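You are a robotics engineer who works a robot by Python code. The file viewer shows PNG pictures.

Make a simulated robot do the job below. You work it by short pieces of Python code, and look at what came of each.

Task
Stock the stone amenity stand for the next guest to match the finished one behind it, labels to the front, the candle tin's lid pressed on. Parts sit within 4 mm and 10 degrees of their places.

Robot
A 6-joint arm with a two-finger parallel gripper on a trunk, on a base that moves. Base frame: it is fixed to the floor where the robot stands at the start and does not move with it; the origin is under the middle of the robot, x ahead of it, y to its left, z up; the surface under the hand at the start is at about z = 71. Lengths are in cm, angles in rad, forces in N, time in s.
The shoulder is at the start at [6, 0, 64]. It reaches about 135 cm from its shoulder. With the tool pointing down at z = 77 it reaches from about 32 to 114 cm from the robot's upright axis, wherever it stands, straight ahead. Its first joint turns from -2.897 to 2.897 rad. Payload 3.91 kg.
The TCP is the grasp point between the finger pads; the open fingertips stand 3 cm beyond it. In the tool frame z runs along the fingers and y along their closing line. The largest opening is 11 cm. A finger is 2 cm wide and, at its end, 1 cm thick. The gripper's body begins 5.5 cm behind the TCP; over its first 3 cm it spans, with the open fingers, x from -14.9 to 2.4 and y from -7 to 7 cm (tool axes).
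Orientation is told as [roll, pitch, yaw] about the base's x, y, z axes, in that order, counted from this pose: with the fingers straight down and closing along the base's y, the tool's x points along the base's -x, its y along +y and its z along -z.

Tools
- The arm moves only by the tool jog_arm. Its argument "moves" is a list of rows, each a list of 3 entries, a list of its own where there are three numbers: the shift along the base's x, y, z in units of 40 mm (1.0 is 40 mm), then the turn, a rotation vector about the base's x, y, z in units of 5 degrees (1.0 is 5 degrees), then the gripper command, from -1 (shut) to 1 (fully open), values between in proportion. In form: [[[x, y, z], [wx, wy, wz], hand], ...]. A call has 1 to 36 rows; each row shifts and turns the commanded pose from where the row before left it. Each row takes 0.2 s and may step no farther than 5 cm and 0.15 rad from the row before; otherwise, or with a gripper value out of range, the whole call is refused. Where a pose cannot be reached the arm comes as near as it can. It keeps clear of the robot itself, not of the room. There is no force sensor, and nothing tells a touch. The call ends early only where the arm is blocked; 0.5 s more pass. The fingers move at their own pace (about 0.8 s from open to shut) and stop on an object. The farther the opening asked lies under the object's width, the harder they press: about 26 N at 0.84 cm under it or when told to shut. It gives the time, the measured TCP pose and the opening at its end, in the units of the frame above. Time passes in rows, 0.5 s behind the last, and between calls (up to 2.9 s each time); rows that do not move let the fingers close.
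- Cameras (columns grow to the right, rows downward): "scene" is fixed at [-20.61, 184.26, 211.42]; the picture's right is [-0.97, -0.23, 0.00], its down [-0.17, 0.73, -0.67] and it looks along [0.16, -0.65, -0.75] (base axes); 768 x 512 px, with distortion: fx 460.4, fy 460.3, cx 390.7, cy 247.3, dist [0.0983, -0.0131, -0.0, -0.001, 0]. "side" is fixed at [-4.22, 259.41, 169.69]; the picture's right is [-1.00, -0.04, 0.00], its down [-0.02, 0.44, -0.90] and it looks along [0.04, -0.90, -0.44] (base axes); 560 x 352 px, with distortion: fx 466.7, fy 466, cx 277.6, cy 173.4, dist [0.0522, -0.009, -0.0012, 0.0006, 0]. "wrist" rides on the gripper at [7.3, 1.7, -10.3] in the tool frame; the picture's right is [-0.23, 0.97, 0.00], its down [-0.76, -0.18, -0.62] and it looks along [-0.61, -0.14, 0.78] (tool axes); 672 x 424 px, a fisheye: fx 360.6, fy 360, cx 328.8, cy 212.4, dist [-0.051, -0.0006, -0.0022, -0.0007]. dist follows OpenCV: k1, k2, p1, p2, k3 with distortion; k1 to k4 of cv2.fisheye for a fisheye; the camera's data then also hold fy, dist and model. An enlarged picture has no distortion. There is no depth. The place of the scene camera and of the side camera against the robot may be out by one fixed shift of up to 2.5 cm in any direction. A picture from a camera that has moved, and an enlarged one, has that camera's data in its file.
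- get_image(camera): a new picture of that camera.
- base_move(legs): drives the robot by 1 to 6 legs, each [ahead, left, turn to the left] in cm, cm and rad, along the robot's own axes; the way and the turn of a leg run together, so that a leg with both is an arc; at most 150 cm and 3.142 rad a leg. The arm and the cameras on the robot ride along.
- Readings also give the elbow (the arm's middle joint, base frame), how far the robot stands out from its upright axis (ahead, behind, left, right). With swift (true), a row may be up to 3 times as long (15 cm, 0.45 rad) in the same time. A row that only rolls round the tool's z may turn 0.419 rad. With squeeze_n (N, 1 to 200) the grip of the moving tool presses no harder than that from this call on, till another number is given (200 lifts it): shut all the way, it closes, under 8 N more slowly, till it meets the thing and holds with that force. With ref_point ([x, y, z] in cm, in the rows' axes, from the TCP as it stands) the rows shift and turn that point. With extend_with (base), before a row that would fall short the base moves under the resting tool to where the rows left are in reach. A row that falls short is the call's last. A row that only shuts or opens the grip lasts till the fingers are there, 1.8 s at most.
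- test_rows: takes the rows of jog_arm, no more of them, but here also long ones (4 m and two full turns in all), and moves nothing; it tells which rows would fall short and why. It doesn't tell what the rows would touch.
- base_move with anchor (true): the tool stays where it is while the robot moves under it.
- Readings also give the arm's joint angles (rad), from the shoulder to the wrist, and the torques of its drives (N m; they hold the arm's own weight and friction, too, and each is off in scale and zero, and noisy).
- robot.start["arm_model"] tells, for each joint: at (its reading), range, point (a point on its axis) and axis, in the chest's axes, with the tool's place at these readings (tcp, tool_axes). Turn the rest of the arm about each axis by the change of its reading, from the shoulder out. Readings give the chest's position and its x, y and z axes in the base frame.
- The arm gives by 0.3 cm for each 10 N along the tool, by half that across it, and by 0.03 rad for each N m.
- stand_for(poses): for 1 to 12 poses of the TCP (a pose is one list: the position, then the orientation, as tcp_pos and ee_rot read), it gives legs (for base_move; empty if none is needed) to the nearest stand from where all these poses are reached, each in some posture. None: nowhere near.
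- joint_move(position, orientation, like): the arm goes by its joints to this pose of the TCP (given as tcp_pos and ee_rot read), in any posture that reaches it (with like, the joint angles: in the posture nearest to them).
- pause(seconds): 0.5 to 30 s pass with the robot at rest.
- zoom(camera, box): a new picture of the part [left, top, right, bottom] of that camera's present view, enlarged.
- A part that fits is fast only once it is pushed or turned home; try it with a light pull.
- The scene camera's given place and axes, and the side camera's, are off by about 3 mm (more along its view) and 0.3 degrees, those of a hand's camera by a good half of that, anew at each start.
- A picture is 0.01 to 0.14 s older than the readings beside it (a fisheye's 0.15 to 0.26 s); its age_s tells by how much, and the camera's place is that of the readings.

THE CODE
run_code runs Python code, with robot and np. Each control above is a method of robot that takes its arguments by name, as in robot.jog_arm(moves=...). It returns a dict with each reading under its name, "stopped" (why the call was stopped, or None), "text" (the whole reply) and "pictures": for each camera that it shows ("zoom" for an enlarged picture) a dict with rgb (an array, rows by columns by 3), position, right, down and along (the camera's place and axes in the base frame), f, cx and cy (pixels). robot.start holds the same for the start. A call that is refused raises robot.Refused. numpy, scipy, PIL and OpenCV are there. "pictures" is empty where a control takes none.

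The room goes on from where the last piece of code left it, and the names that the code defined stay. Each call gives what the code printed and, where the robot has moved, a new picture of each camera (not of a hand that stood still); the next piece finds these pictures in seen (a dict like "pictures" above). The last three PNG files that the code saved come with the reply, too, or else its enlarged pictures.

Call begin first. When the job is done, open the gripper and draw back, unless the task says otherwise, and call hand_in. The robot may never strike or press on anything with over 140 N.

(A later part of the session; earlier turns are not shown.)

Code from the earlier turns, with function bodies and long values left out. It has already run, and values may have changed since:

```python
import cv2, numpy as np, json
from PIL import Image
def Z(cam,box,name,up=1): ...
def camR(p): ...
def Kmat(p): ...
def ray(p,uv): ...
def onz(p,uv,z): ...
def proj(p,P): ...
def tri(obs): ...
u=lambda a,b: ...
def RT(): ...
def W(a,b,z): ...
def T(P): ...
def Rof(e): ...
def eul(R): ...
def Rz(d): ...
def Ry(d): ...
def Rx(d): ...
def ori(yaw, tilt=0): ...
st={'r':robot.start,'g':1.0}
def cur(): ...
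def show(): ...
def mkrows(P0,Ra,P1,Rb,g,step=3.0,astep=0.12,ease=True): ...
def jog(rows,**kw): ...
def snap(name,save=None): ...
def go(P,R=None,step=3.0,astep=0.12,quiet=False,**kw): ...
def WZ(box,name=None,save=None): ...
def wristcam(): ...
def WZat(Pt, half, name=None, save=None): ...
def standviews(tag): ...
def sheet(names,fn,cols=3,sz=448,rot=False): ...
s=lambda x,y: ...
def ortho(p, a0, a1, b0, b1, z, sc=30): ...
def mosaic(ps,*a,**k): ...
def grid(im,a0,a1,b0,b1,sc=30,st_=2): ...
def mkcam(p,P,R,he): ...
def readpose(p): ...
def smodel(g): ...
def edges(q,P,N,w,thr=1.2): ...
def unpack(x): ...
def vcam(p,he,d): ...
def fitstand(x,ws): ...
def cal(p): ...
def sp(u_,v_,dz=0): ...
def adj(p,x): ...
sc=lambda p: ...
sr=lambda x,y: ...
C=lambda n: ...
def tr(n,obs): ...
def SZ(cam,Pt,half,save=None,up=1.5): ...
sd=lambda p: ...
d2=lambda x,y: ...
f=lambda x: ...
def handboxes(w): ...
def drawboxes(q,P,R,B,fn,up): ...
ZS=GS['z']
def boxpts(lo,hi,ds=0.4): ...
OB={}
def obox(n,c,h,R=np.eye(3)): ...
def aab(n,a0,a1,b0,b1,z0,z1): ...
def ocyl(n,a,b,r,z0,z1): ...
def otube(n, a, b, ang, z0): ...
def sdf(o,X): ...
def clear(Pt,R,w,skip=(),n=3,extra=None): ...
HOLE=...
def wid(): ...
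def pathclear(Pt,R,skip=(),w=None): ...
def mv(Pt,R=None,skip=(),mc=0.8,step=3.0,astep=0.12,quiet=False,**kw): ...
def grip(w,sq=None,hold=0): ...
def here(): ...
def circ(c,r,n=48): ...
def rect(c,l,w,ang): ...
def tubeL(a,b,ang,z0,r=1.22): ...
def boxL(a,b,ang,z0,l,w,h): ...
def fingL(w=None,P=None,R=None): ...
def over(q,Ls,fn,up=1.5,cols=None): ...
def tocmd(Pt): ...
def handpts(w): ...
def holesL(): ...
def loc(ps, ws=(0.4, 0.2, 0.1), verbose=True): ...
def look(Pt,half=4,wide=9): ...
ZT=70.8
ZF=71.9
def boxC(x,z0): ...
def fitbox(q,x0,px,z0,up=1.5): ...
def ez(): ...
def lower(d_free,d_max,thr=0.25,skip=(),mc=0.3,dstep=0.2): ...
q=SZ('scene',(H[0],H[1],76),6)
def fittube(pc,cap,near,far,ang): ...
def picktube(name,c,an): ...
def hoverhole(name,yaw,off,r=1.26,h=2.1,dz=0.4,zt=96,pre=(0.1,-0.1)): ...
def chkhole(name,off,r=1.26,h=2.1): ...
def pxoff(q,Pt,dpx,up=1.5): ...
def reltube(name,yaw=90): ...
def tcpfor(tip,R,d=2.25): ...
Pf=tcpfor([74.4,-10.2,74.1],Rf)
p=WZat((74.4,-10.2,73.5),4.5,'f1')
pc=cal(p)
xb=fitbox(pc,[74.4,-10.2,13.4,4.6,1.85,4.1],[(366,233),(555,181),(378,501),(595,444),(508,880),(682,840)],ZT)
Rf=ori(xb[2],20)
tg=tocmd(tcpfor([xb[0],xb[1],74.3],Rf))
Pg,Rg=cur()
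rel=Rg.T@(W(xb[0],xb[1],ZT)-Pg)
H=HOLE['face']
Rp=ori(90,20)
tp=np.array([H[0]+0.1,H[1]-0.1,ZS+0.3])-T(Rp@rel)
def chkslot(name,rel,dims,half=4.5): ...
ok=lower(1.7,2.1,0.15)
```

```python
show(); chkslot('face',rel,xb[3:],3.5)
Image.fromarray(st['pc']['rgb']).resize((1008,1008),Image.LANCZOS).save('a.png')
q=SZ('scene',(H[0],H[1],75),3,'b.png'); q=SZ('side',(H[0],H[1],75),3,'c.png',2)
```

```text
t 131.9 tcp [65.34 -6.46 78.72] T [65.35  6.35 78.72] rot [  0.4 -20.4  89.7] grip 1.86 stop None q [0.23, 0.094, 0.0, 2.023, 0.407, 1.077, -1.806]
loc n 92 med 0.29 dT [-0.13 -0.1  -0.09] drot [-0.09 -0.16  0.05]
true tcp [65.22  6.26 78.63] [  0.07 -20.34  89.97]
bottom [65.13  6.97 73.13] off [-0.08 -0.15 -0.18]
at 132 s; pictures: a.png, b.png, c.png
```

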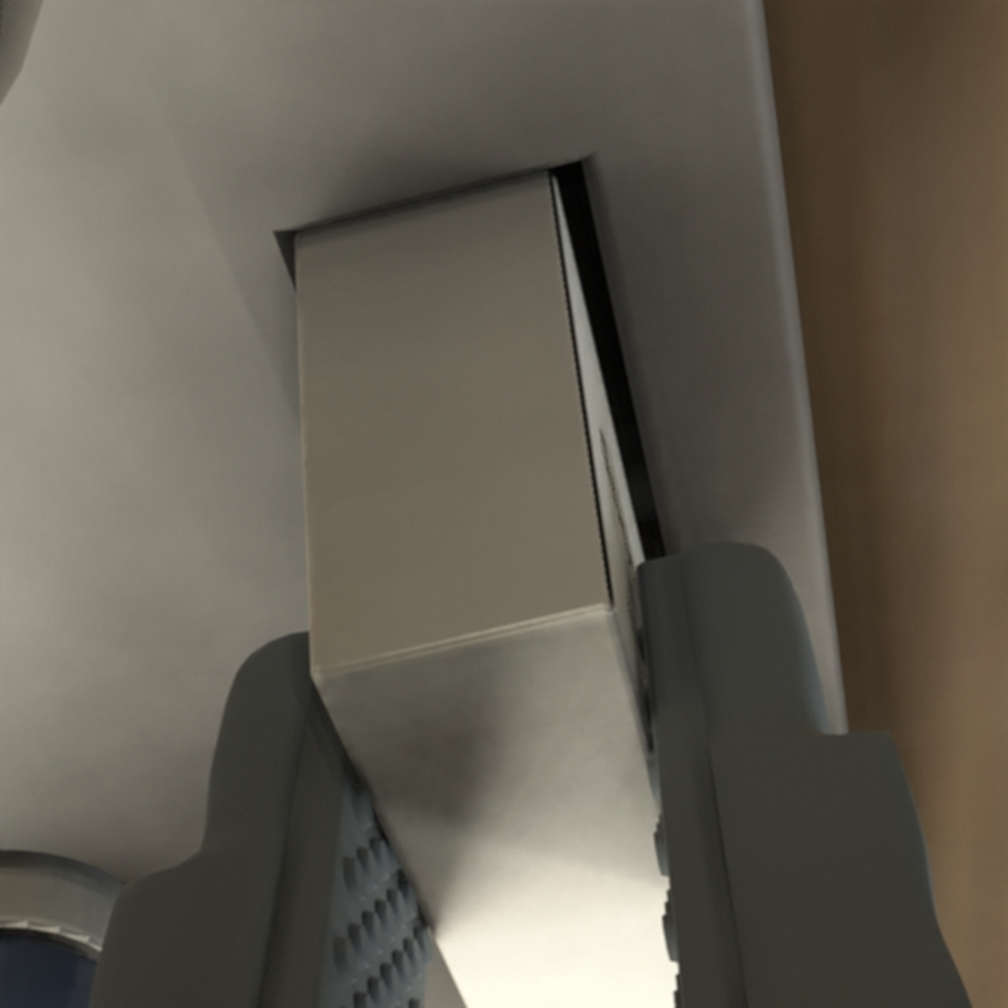

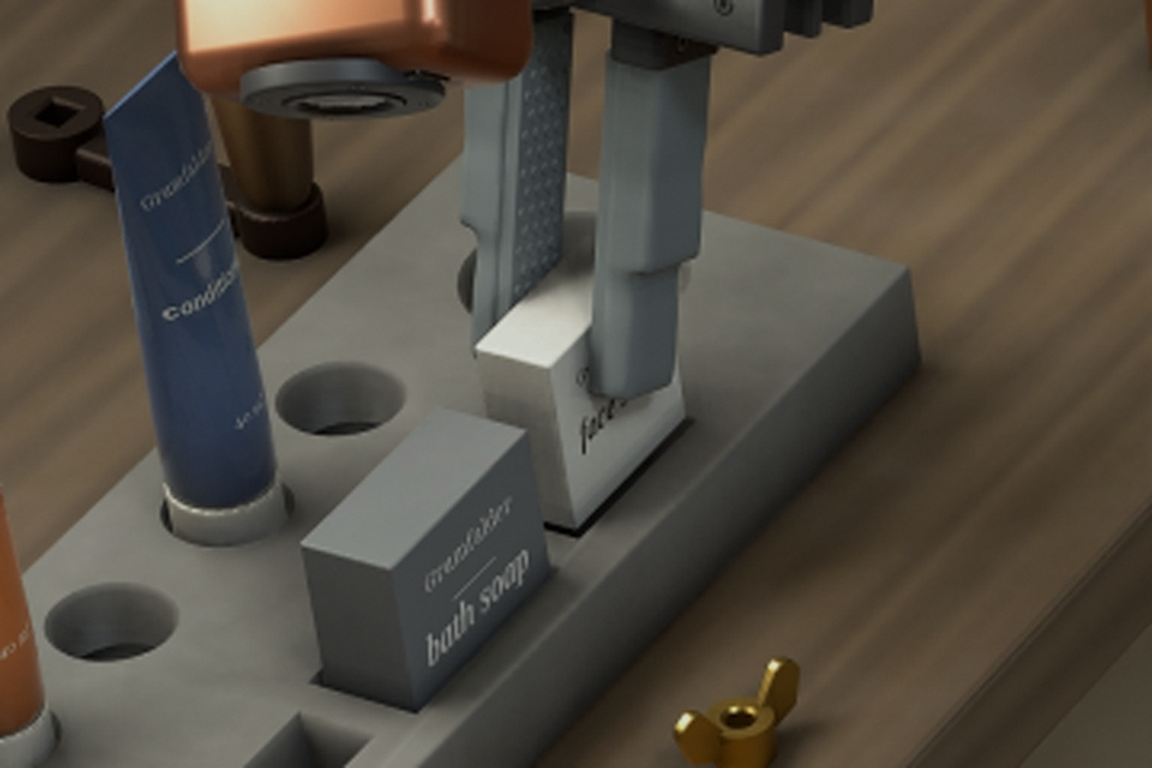

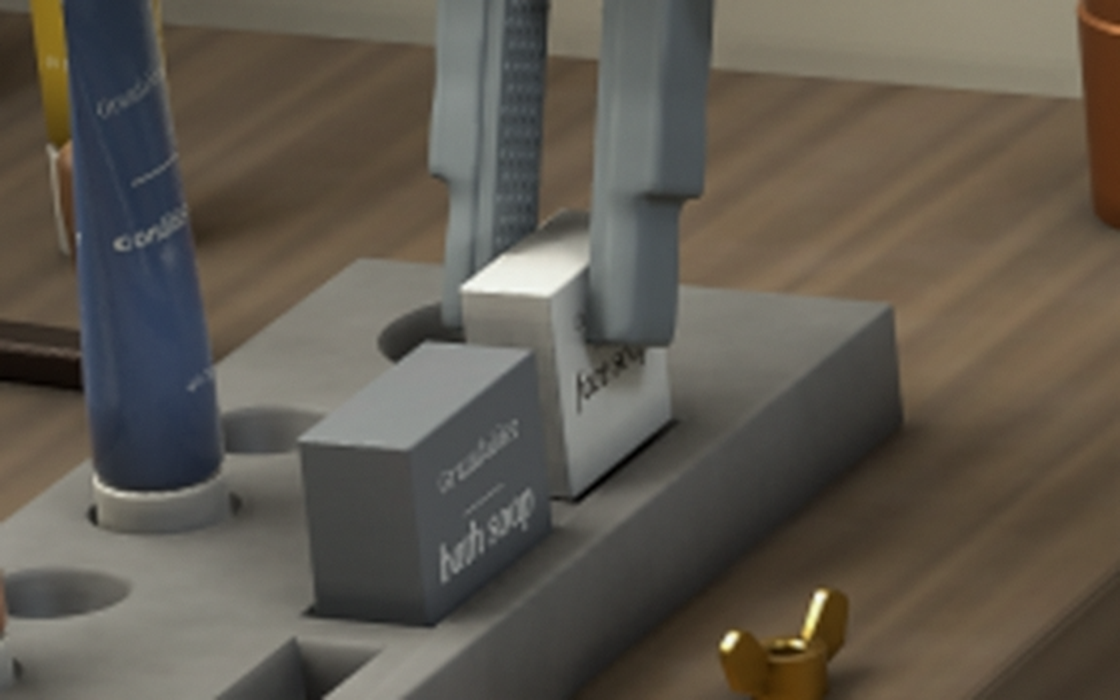

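```python
mv(here()+[0,0,0.7],quiet=True)
mv(here()+[-0.02,0.15,0],quiet=True)
chkslot('face',rel,xb[3:],3.5)
ok=lower(1.35,1.75,0.15); print(ok); show()
q=SZ('scene',(H[0],H[1],76),6); over(q,holesL()+boxL(H[0],H[1],90,ZF,*xb[3:]),'b.png')
```

```text
loc n 92 med 0.25 dT [-0.15  0.07 -0.22] drot [-0.08 -0.02  0.19]
true tcp [65.26  6.29 78.94] [  0.07 -20.19  89.91]
bottom [65.17  6.99 73.45] off [-0.04 -0.13  0.13]
 dz 0.67 ez -0.11
 dz 1.35 ez -0.05
 dz 1.55 ez -0.18
 dz 1.75 ez -0.09
True
t 136.2 tcp [65.24 -6.4  77.32] T [65.24  6.39 77.32] rot [  0.17 -20.28  89.64] grip 1.84 stop None q [0.227, 0.101, 0.0, 2.04, 0.412, 1.047, -1.815]
at 136 s; pictures: scene, wrist, side, a.png, b.png
```

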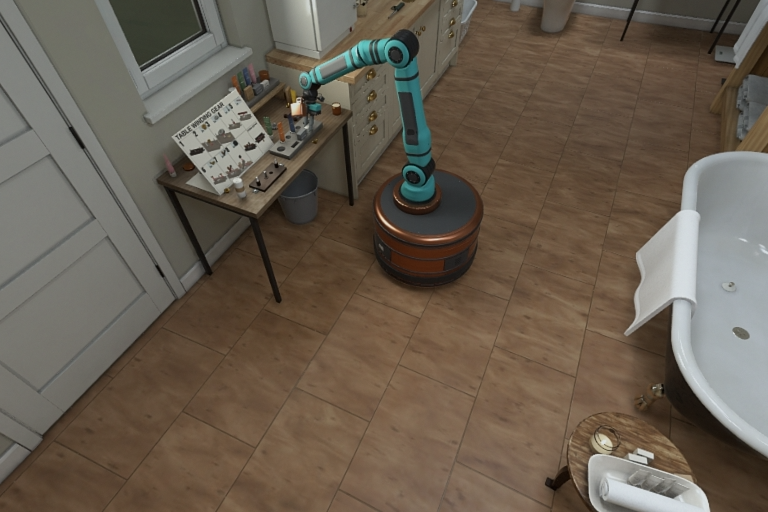

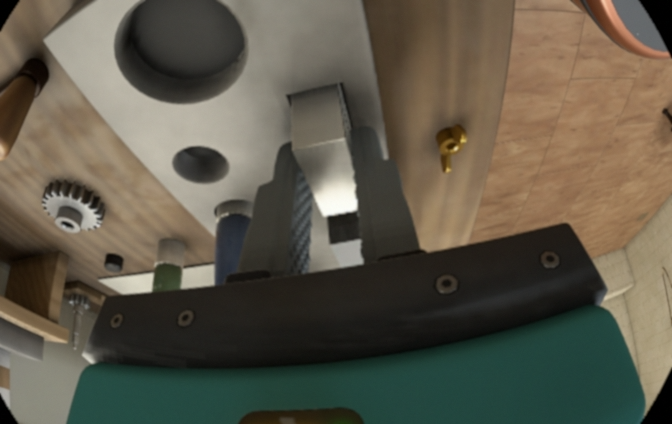

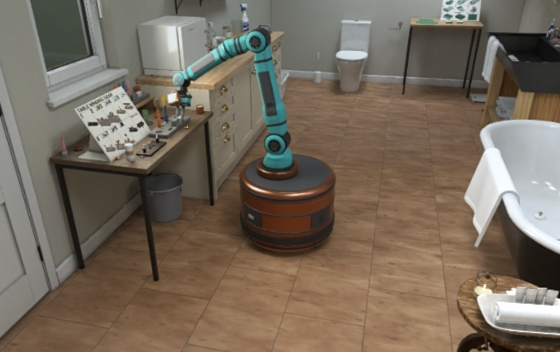

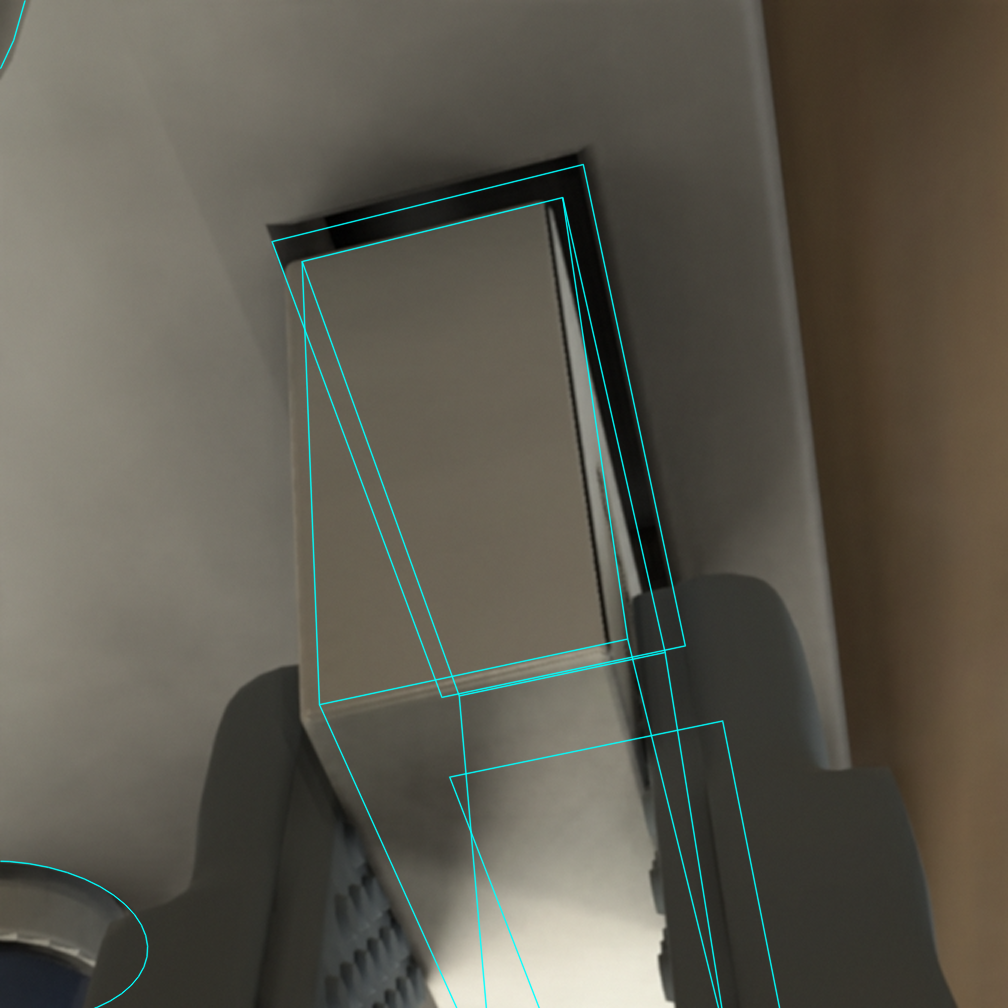

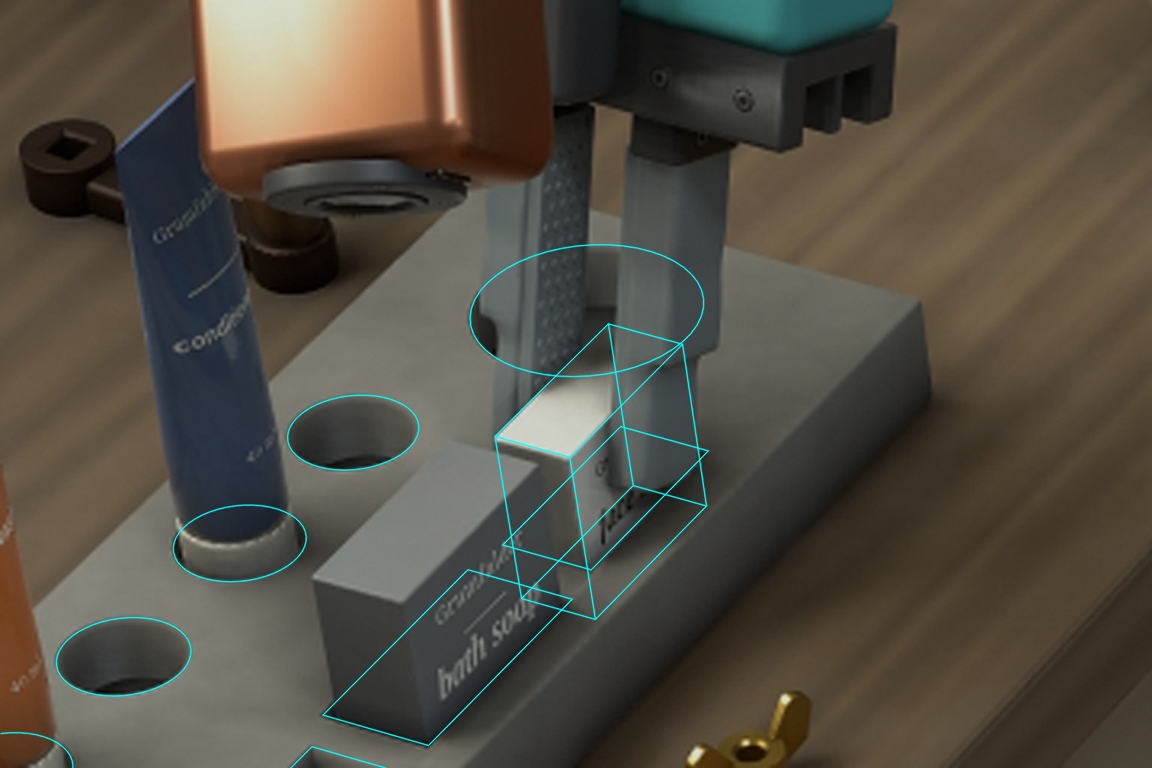

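```python
grip(2.4); grip(3.3)
mv(here()+[0,0,3],step=1.0,quiet=True,mc=0.3); obox('face',[H[0],H[1],ZF+2.08],[2.35,.95,2.08],Rz(90))
mv(here()*[1,1,0]+[0,0,92],quiet=True)
q=SZ('scene',(H[0],H[1],76),6); over(q,holesL()+boxL(H[0],H[1],90,ZF,*xb[3:]),'b.png')
Rb=ori(13,22); Pb=tcpfor([91.6,-16.0,77.5],Rb); print(Pb,clear(Pb,Rb,7,['buds'],5))
H=HOLE['buds']; print(clear(tcpfor([H[0],H[1],78.6],ori(0,22)),ori(0,22),6.4,[],4))
grip(7.0)
mv([Pb[0]-4,Pb[1],94],Rb,quiet=True)
mv([Pb[0],Pb[1],85])
p=WZat((91.6,-16,75.5),5.5,'c1'); pc=cal(p)
over(pc,boxL(91.6,-16,103,ZT,5.15,1.5,7.6)+fingL(wid(),*readpose(p)),'a.png')
q=SZ('scene',(89,-16,82),11,'c.png')
```

```text
grip 2.44
grip 3.34
[ 90.78 -16.19  79.59] [(1.0, 'shelf'), (1.2, 'yellow'), (2.5, 'counter'), (3.1, 'mbox'), (3.2, 'mtin')]
[(0.7, 'bath'), (4.2, 'orange'), (4.2, 'stand'), (5.0, 'blue')]
grip 7.05
clear (2.5, 'sill')
t 146.2 tcp [ 85.73 -33.46  85.52] T [ 90.6  -16.17  85.52] rot [  0.46 -22.06  12.8 ] grip 7.05 stop None q [0.44, 0.368, 0.0, 1.518, 0.223, 0.918, -0.576]
   err [-0.18  0.05  0.52] [ 0.43 -0.05 -0.02]
at 146 s; pictures: scene, wrist, side, b.png, a.png, c.png
```

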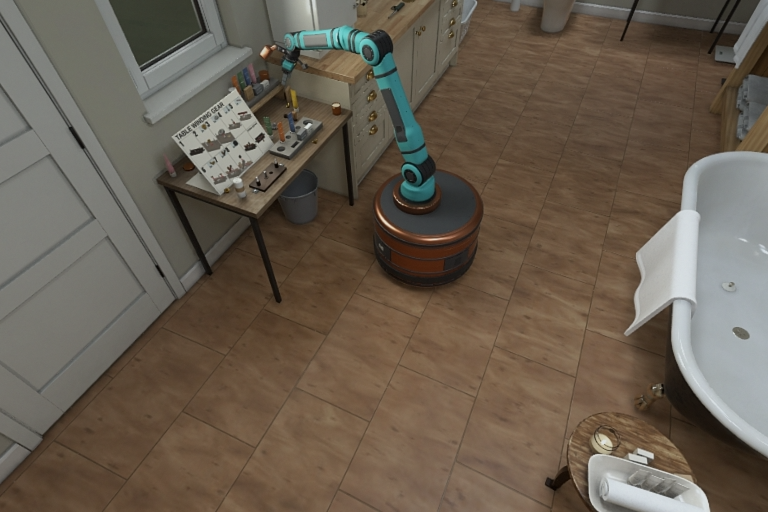

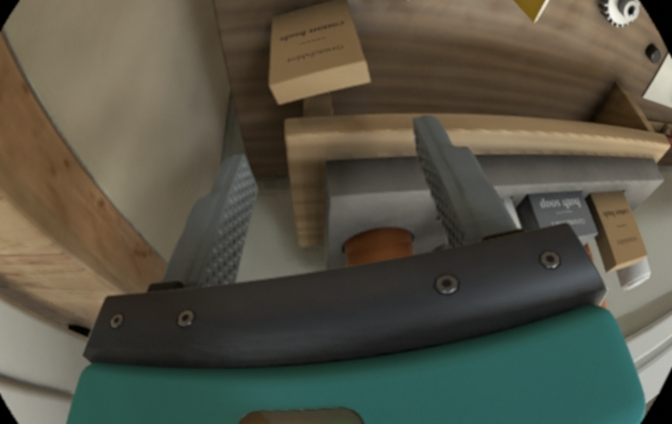

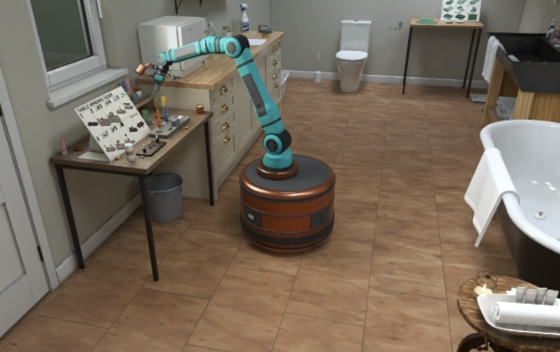

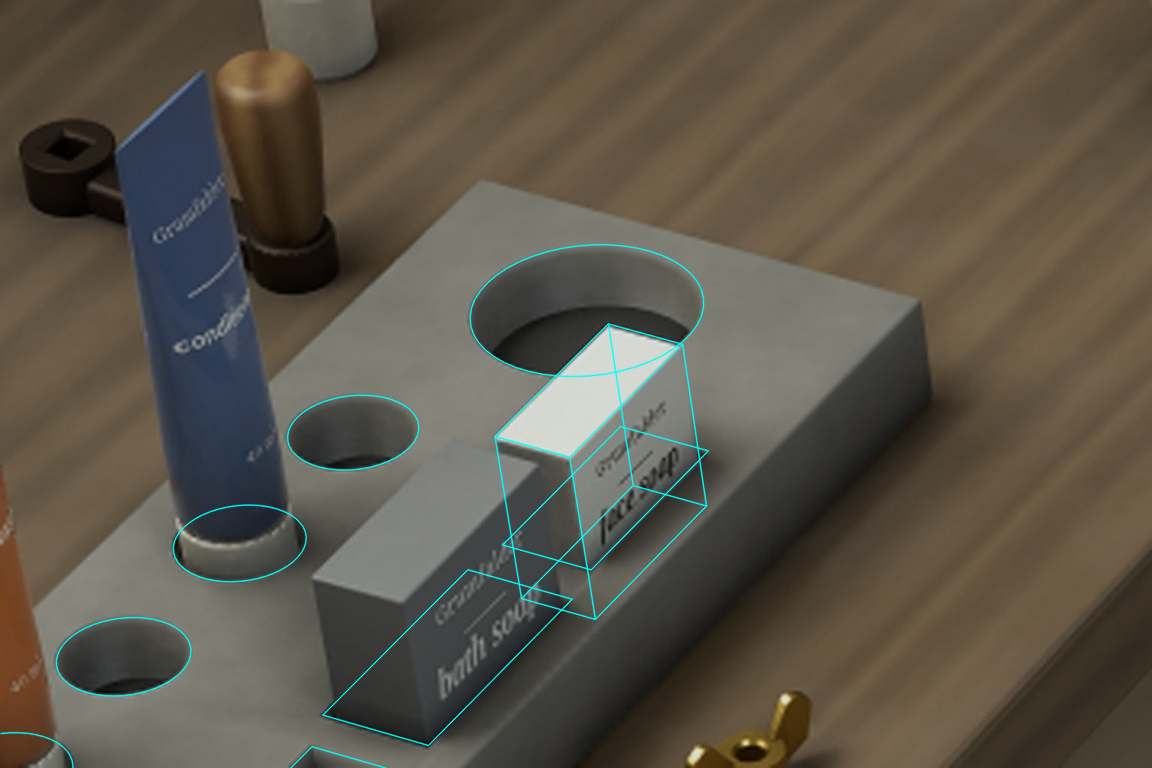

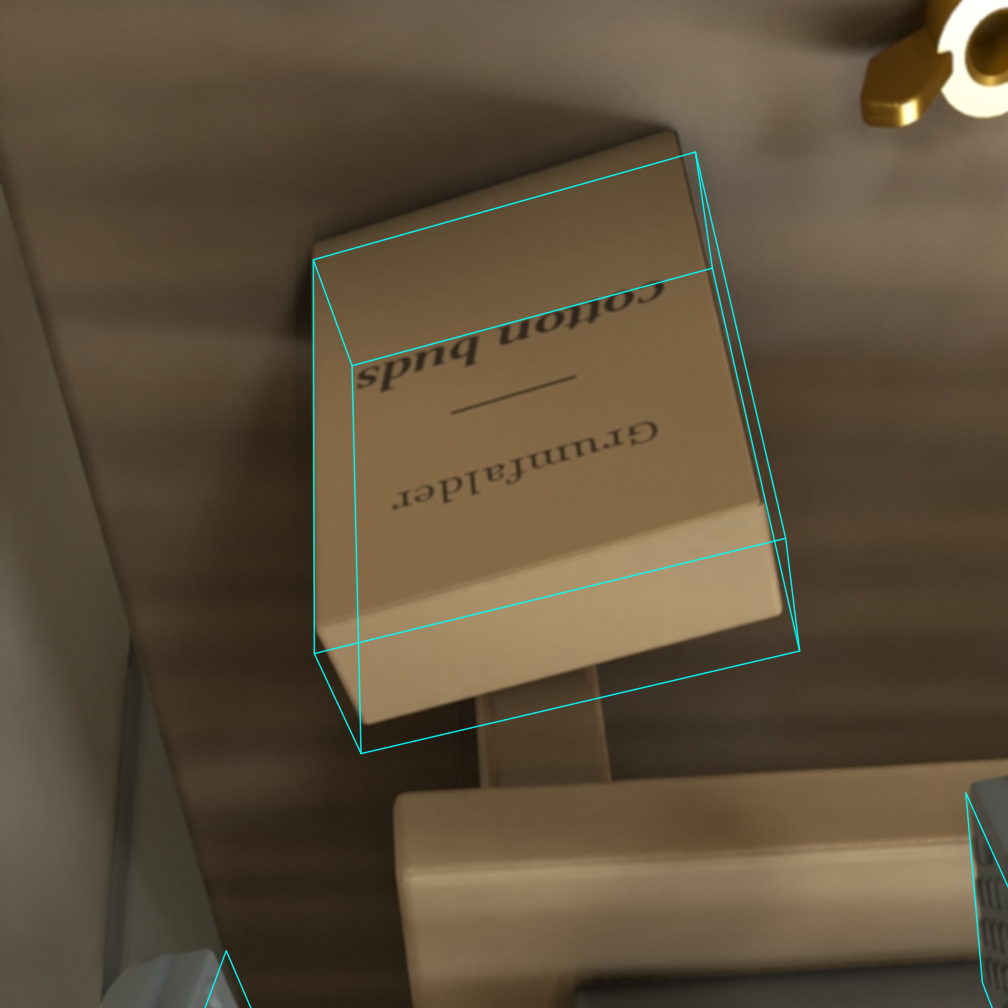

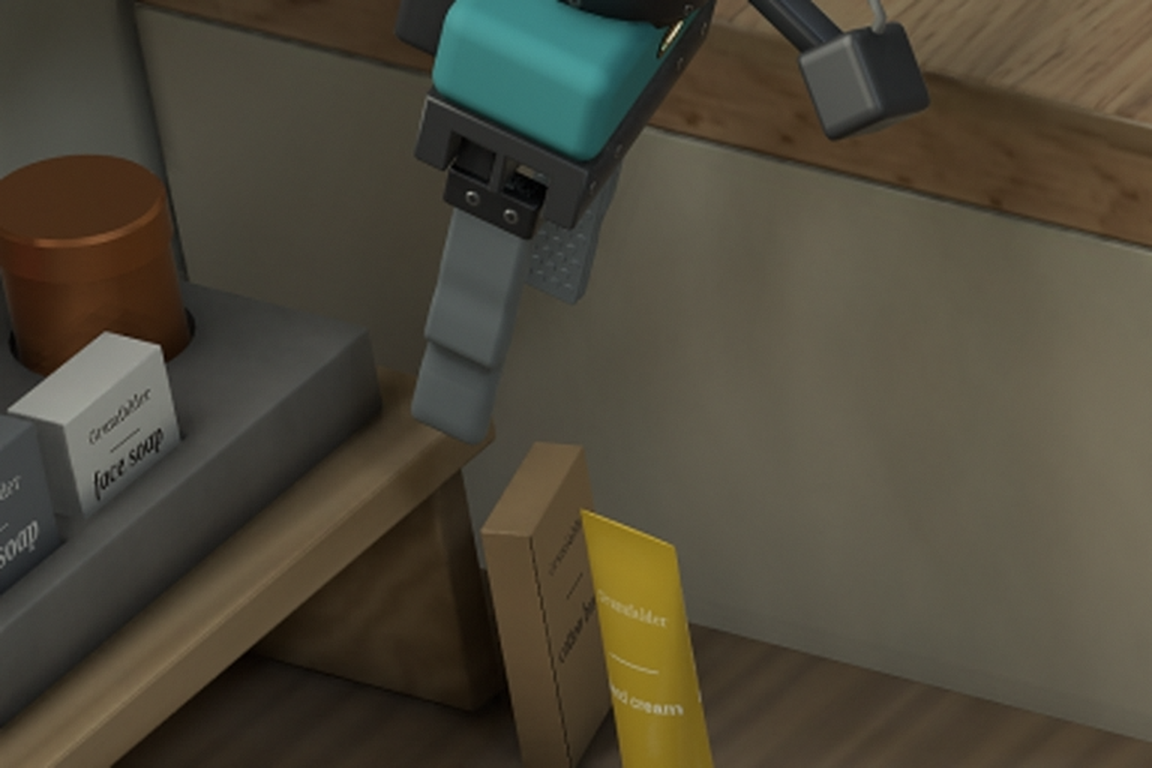

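```python
xb=fitbox(pc,[91.3,-16.1,104,5.1,1.48,7.4],[(314,246),(676,128),(316,628),(764,501),(364,726),(783,612)],ZT)
print('shelf edge',T(onz(pc,u(402,878),79.75)),T(onz(pc,u(960,848),79.75)))
obox('buds',[xb[0],xb[1],ZT+xb[5]/2],xb[3:]/2,Rz(xb[2]))
Rb=ori(xb[2]-90,22); tg=tcpfor([xb[0],xb[1],77.4],Rb)+[0.15,0,-0.3]; print(tg,tocmd(tcpfor([xb[0],xb[1],77.4],Rb)))
mv([tg[0],tg[1],82],Rb,skip=['buds'],step=1.5)
p=WZat((91.4,-16,75.5),5.5,'c2'); pc=cal(p)
over(pc,boxL(xb[0],xb[1],xb[2],ZT,*xb[3:])+fingL(wid(),*readpose(p)),'a.png')
q=SZ('scene',(89,-14,82),9,'c.png')
```

```text
box [ 91.34 -16.08 105.18   4.91   1.44   7.4 ] [1, 0, 5, 4, 6, 7] res 1.3
shelf edge [ 93.57 -17.96  79.75] [ 93.63 -11.36  79.75]
[ 90.67 -16.3   79.19] [ 90.71 -16.32  78.97]
clear (1.0, 'shelf')
t 147.4 tcp [ 85.73 -33.63  82.42] T [ 90.63 -16.34  82.42] rot [  0.   -22.    14.87] grip 7.05 stop None q [0.442, 0.384, 0.0, 1.557, 0.241, 0.873, -0.63]
   err [-0.05 -0.03  0.42] [ 0.   -0.   -0.32]
at 147 s; pictures: scene, wrist, side, a.png, c.png
```

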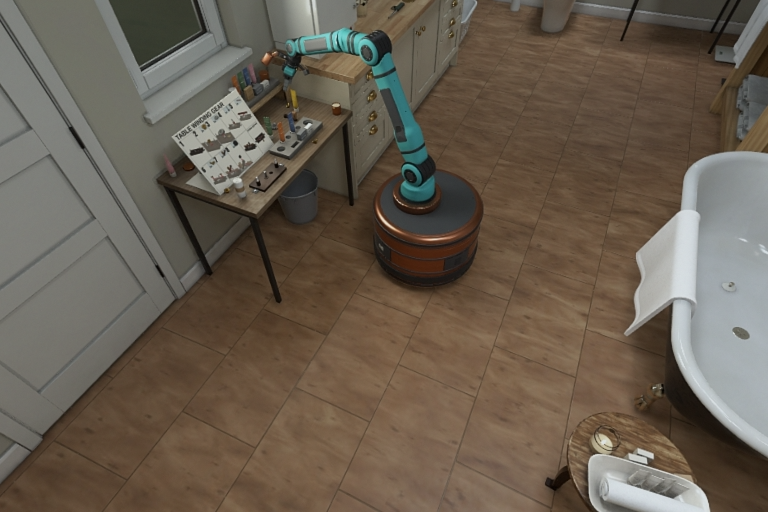

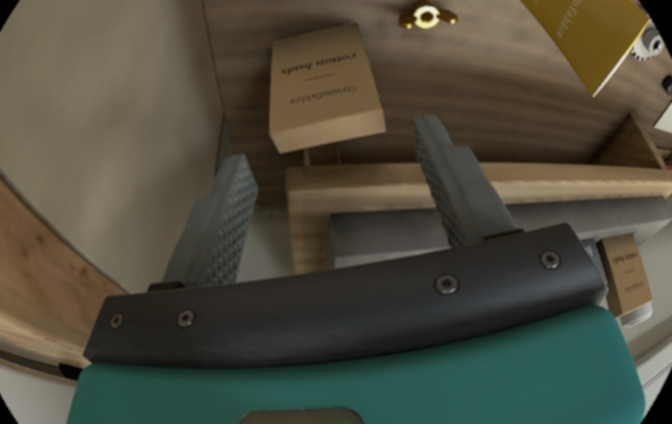

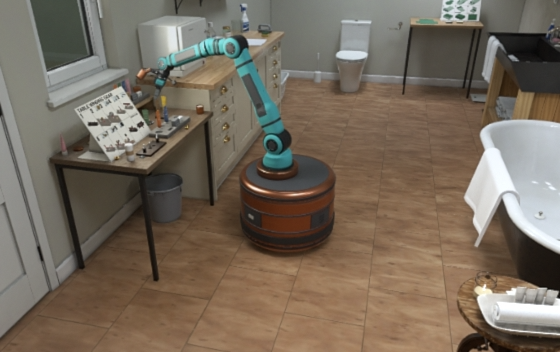

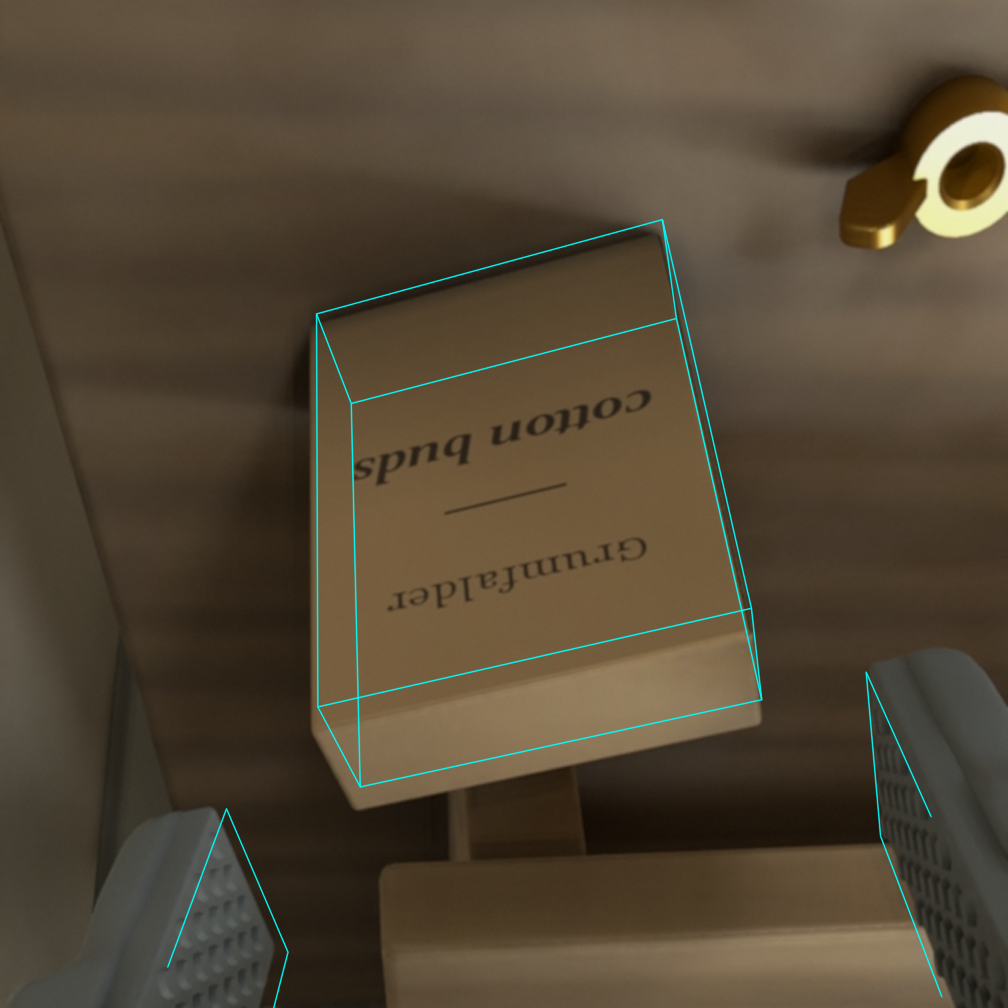

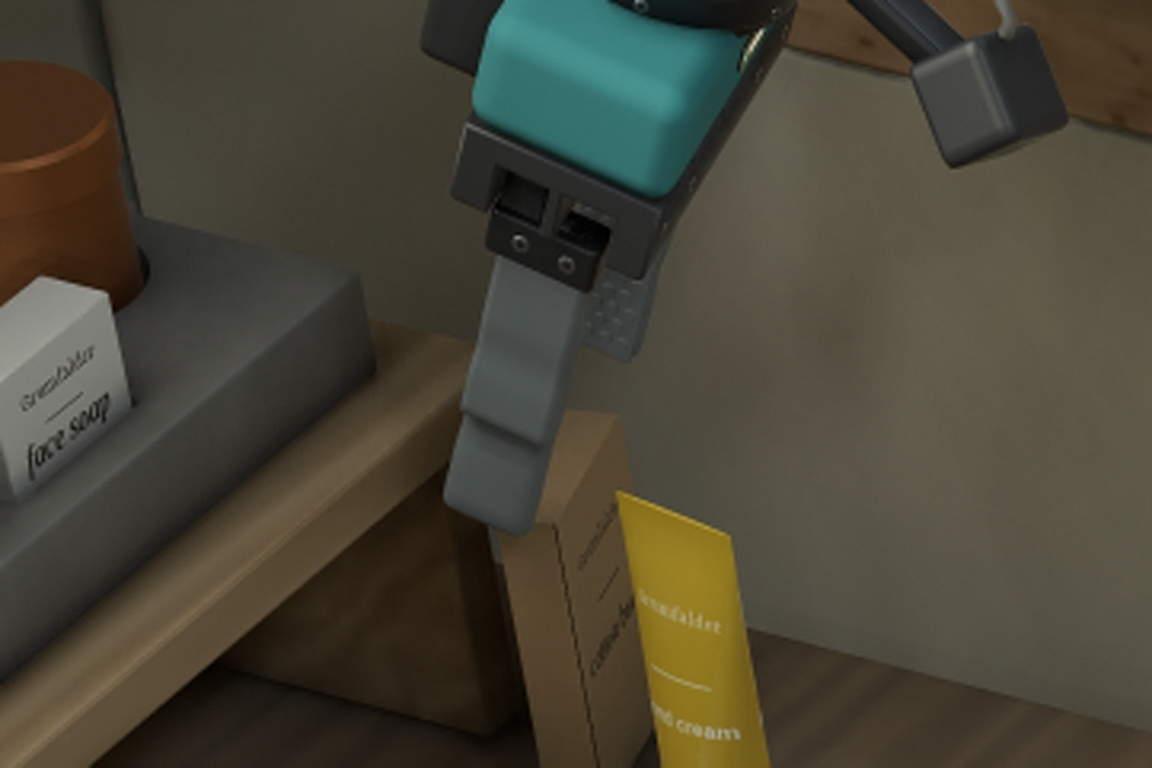

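```python
xb=fitbox(pc,[91.4,-16.1,105,4.95,1.45,7.5],[(313,326),(659,230),(311,730),(751,631),(356,811),(762,723)],ZT)
obox('buds',[xb[0],xb[1],ZT+xb[5]/2],xb[3:]/2,Rz(xb[2]))
tg=tocmd(tcpfor([xb[0]-0.1,xb[1],77.5],Rb)); print(tg)
mv(tg,Rb,skip=['buds'],step=1.0,mc=0.7)
p=WZat((91.4,-16,75.5),5.5,'c3'); pc=cal(p)
over(pc,boxL(xb[0],xb[1],xb[2],ZT,*xb[3:])+fingL(wid(),*readpose(p)),'a.png')
q=SZ('scene',(89,-14,82),9,'c.png')
```

```text
box [ 91.52 -16.12 105.36   4.99   1.49   7.59] [1, 0, 5, 4, 6, 7] res 0.9
[ 90.66 -16.3   79.17]
clear (1.0, 'shelf')
t 148.6 tcp [ 85.72 -33.69  79.44] T [ 90.63 -16.4   79.44] rot [  0.11 -22.    14.87] grip 7.05 stop None q [0.443, 0.4, 0.0, 1.587, 0.251, 0.829, -0.646]
   err [-0.04 -0.09  0.27] [ 0.11  0.01 -0.27]
at 149 s; pictures: scene, wrist, side, a.png, c.png
```

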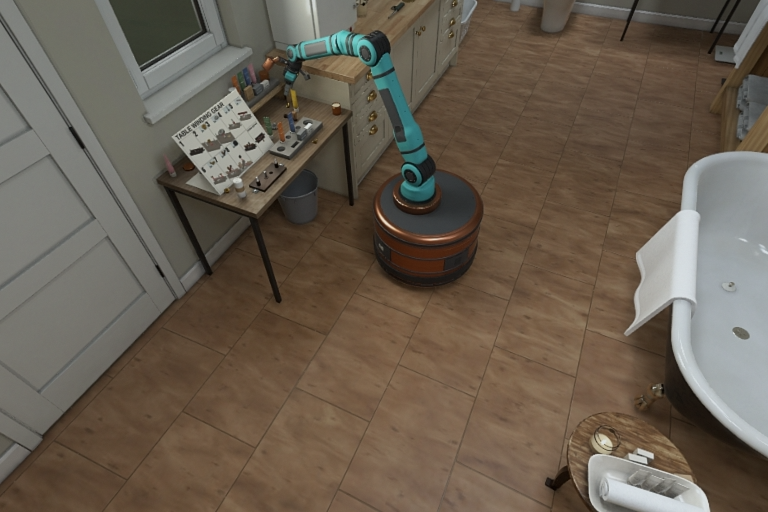

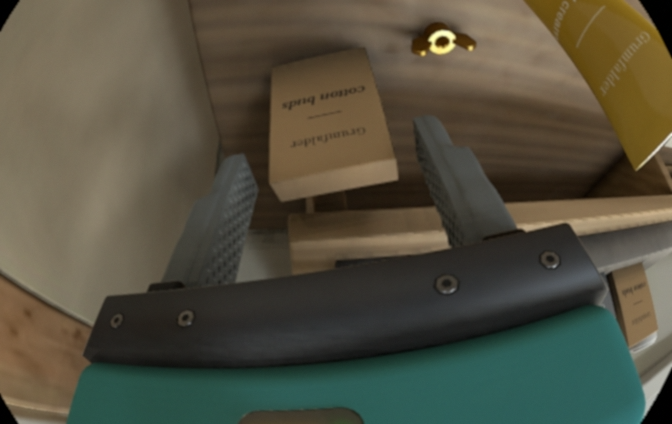

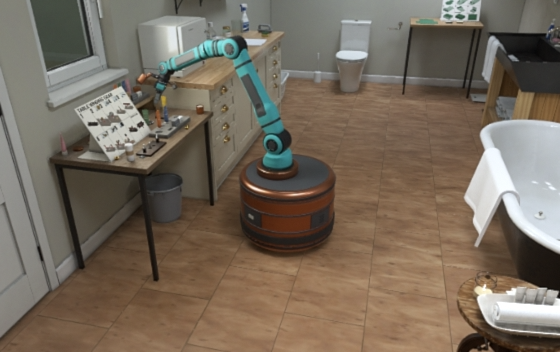

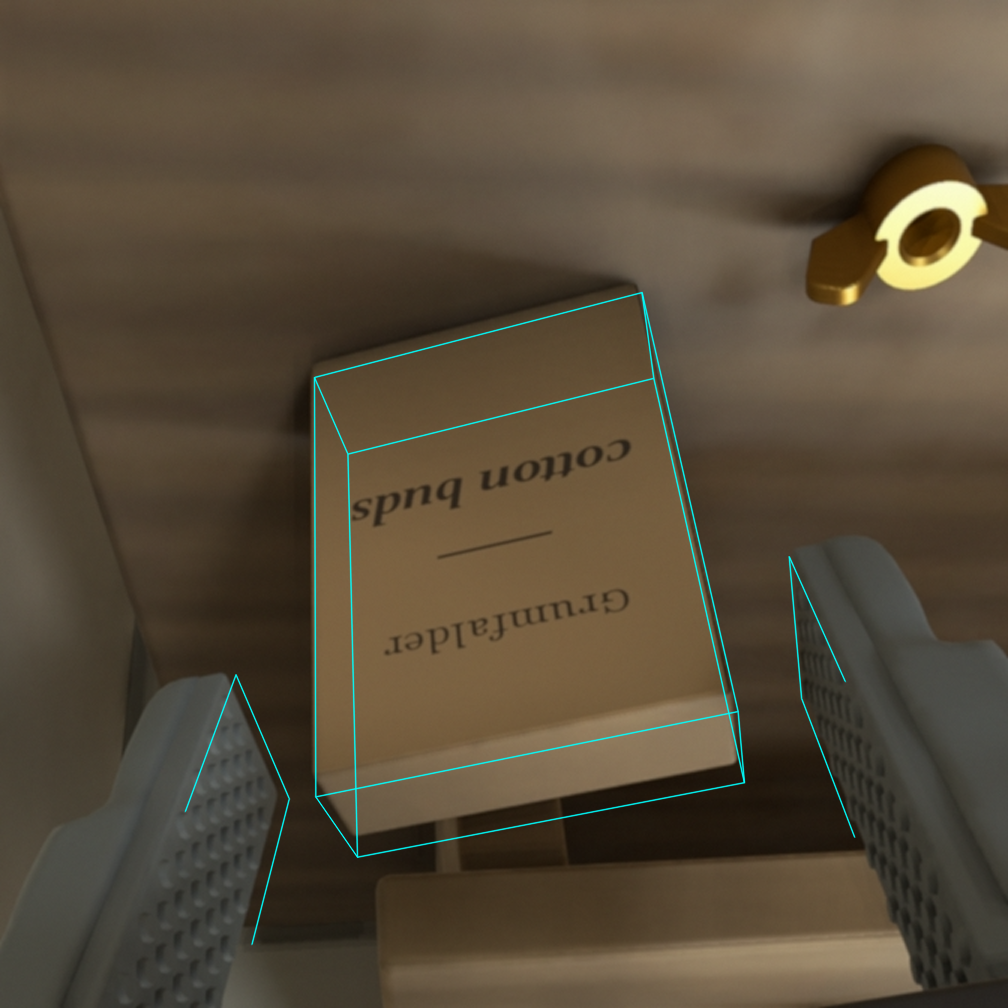

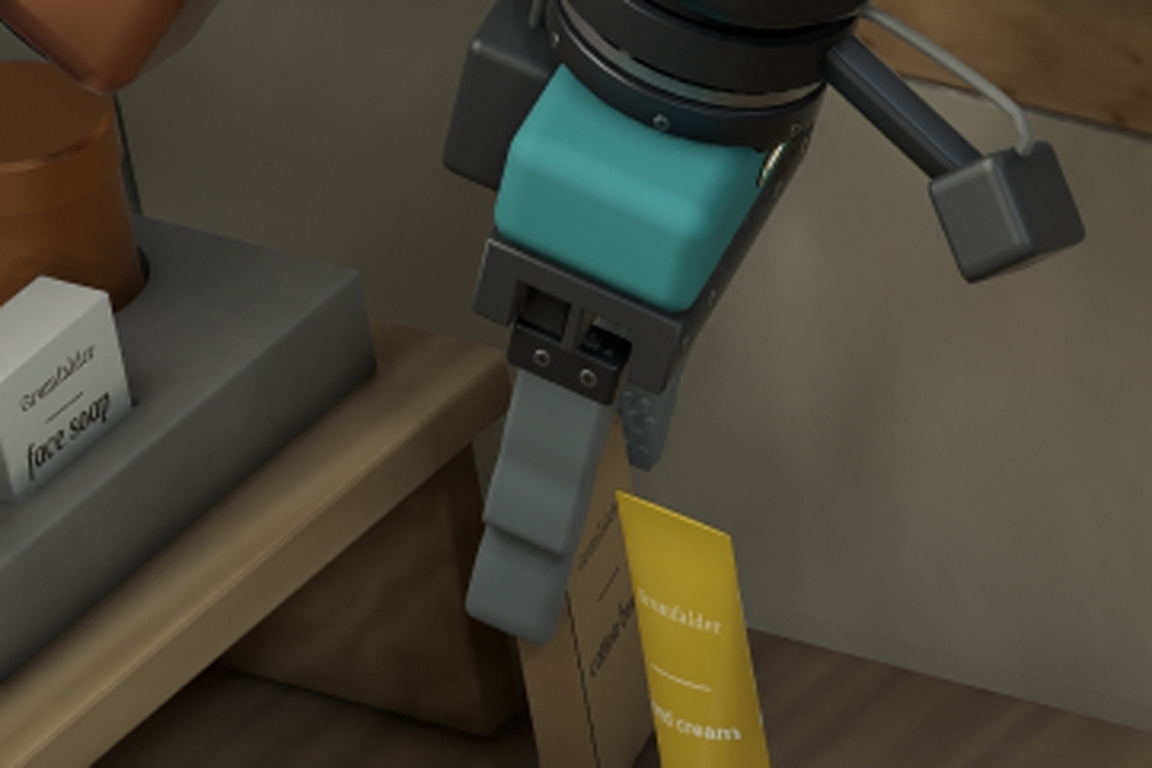

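```python
grip(5.8); grip(0,sq=12,hold=2)
p=WZat((91.4,-16,75.5),5.5,'c4'); pc=cal(p); Image.fromarray(p['rgb']).save('c.png')
Pg,Rg=cur(); rel=Rg.T@(W(xb[0]-0.12,xb[1]-0.08,ZT)-Pg); print('rel',rel)
del OB['buds']
mv(here()+[-0.1,0,1.5],step=0.7,quiet=True,mc=0.4)
mv(here()+[-0.8,0,4],step=1.5,quiet=True,mc=0.4)
mv(here()*[1,1,0]+[-2.5,-0.5,95],step=2.0,quiet=True)
H=HOLE['buds']; Rp=ori(0,22)
tp=np.array([H[0]+0.1,H[1],ZS+0.3])-T(Rp@rel)
mv([70,-10,97],step=2.5,quiet=True)
mv([tp[0],tp[1],97],Rp,step=2.5,quiet=True)
mv(tp+[0,0,5],step=2,quiet=True); mv(tp+[0,0,0.0],step=1.0)
chkslot('buds',rel,xb[3:])
```

```text
grip 5.84
grip 4.91
rel [ 2.54 -0.15  8.48]
clear (2.5, 'bath')
t 165.1 tcp [67.06  7.52 82.82] T [64.32 20.4  82.82] rot [  0.   -22.12  -0.2 ] grip 4.91 stop None q [-0.169, -0.021, 0.0, 2.075, -0.204, 0.733, 0.497]
   err [-0.2  -0.12  0.39] [-0.02 -0.11 -0.2 ]
loc n 154 med 0.34 dT [0.01 0.22 0.05] drot [ 0.12 -0.23  0.11]
true tcp [64.33 20.63 82.87] [  0.05 -22.35  -0.1 ]
bottom [65.21 20.49 74.06] off [-0.01  0.08  0.74]
at 165 s; pictures: scene, wrist, side, c.png, a.png, b.png
```

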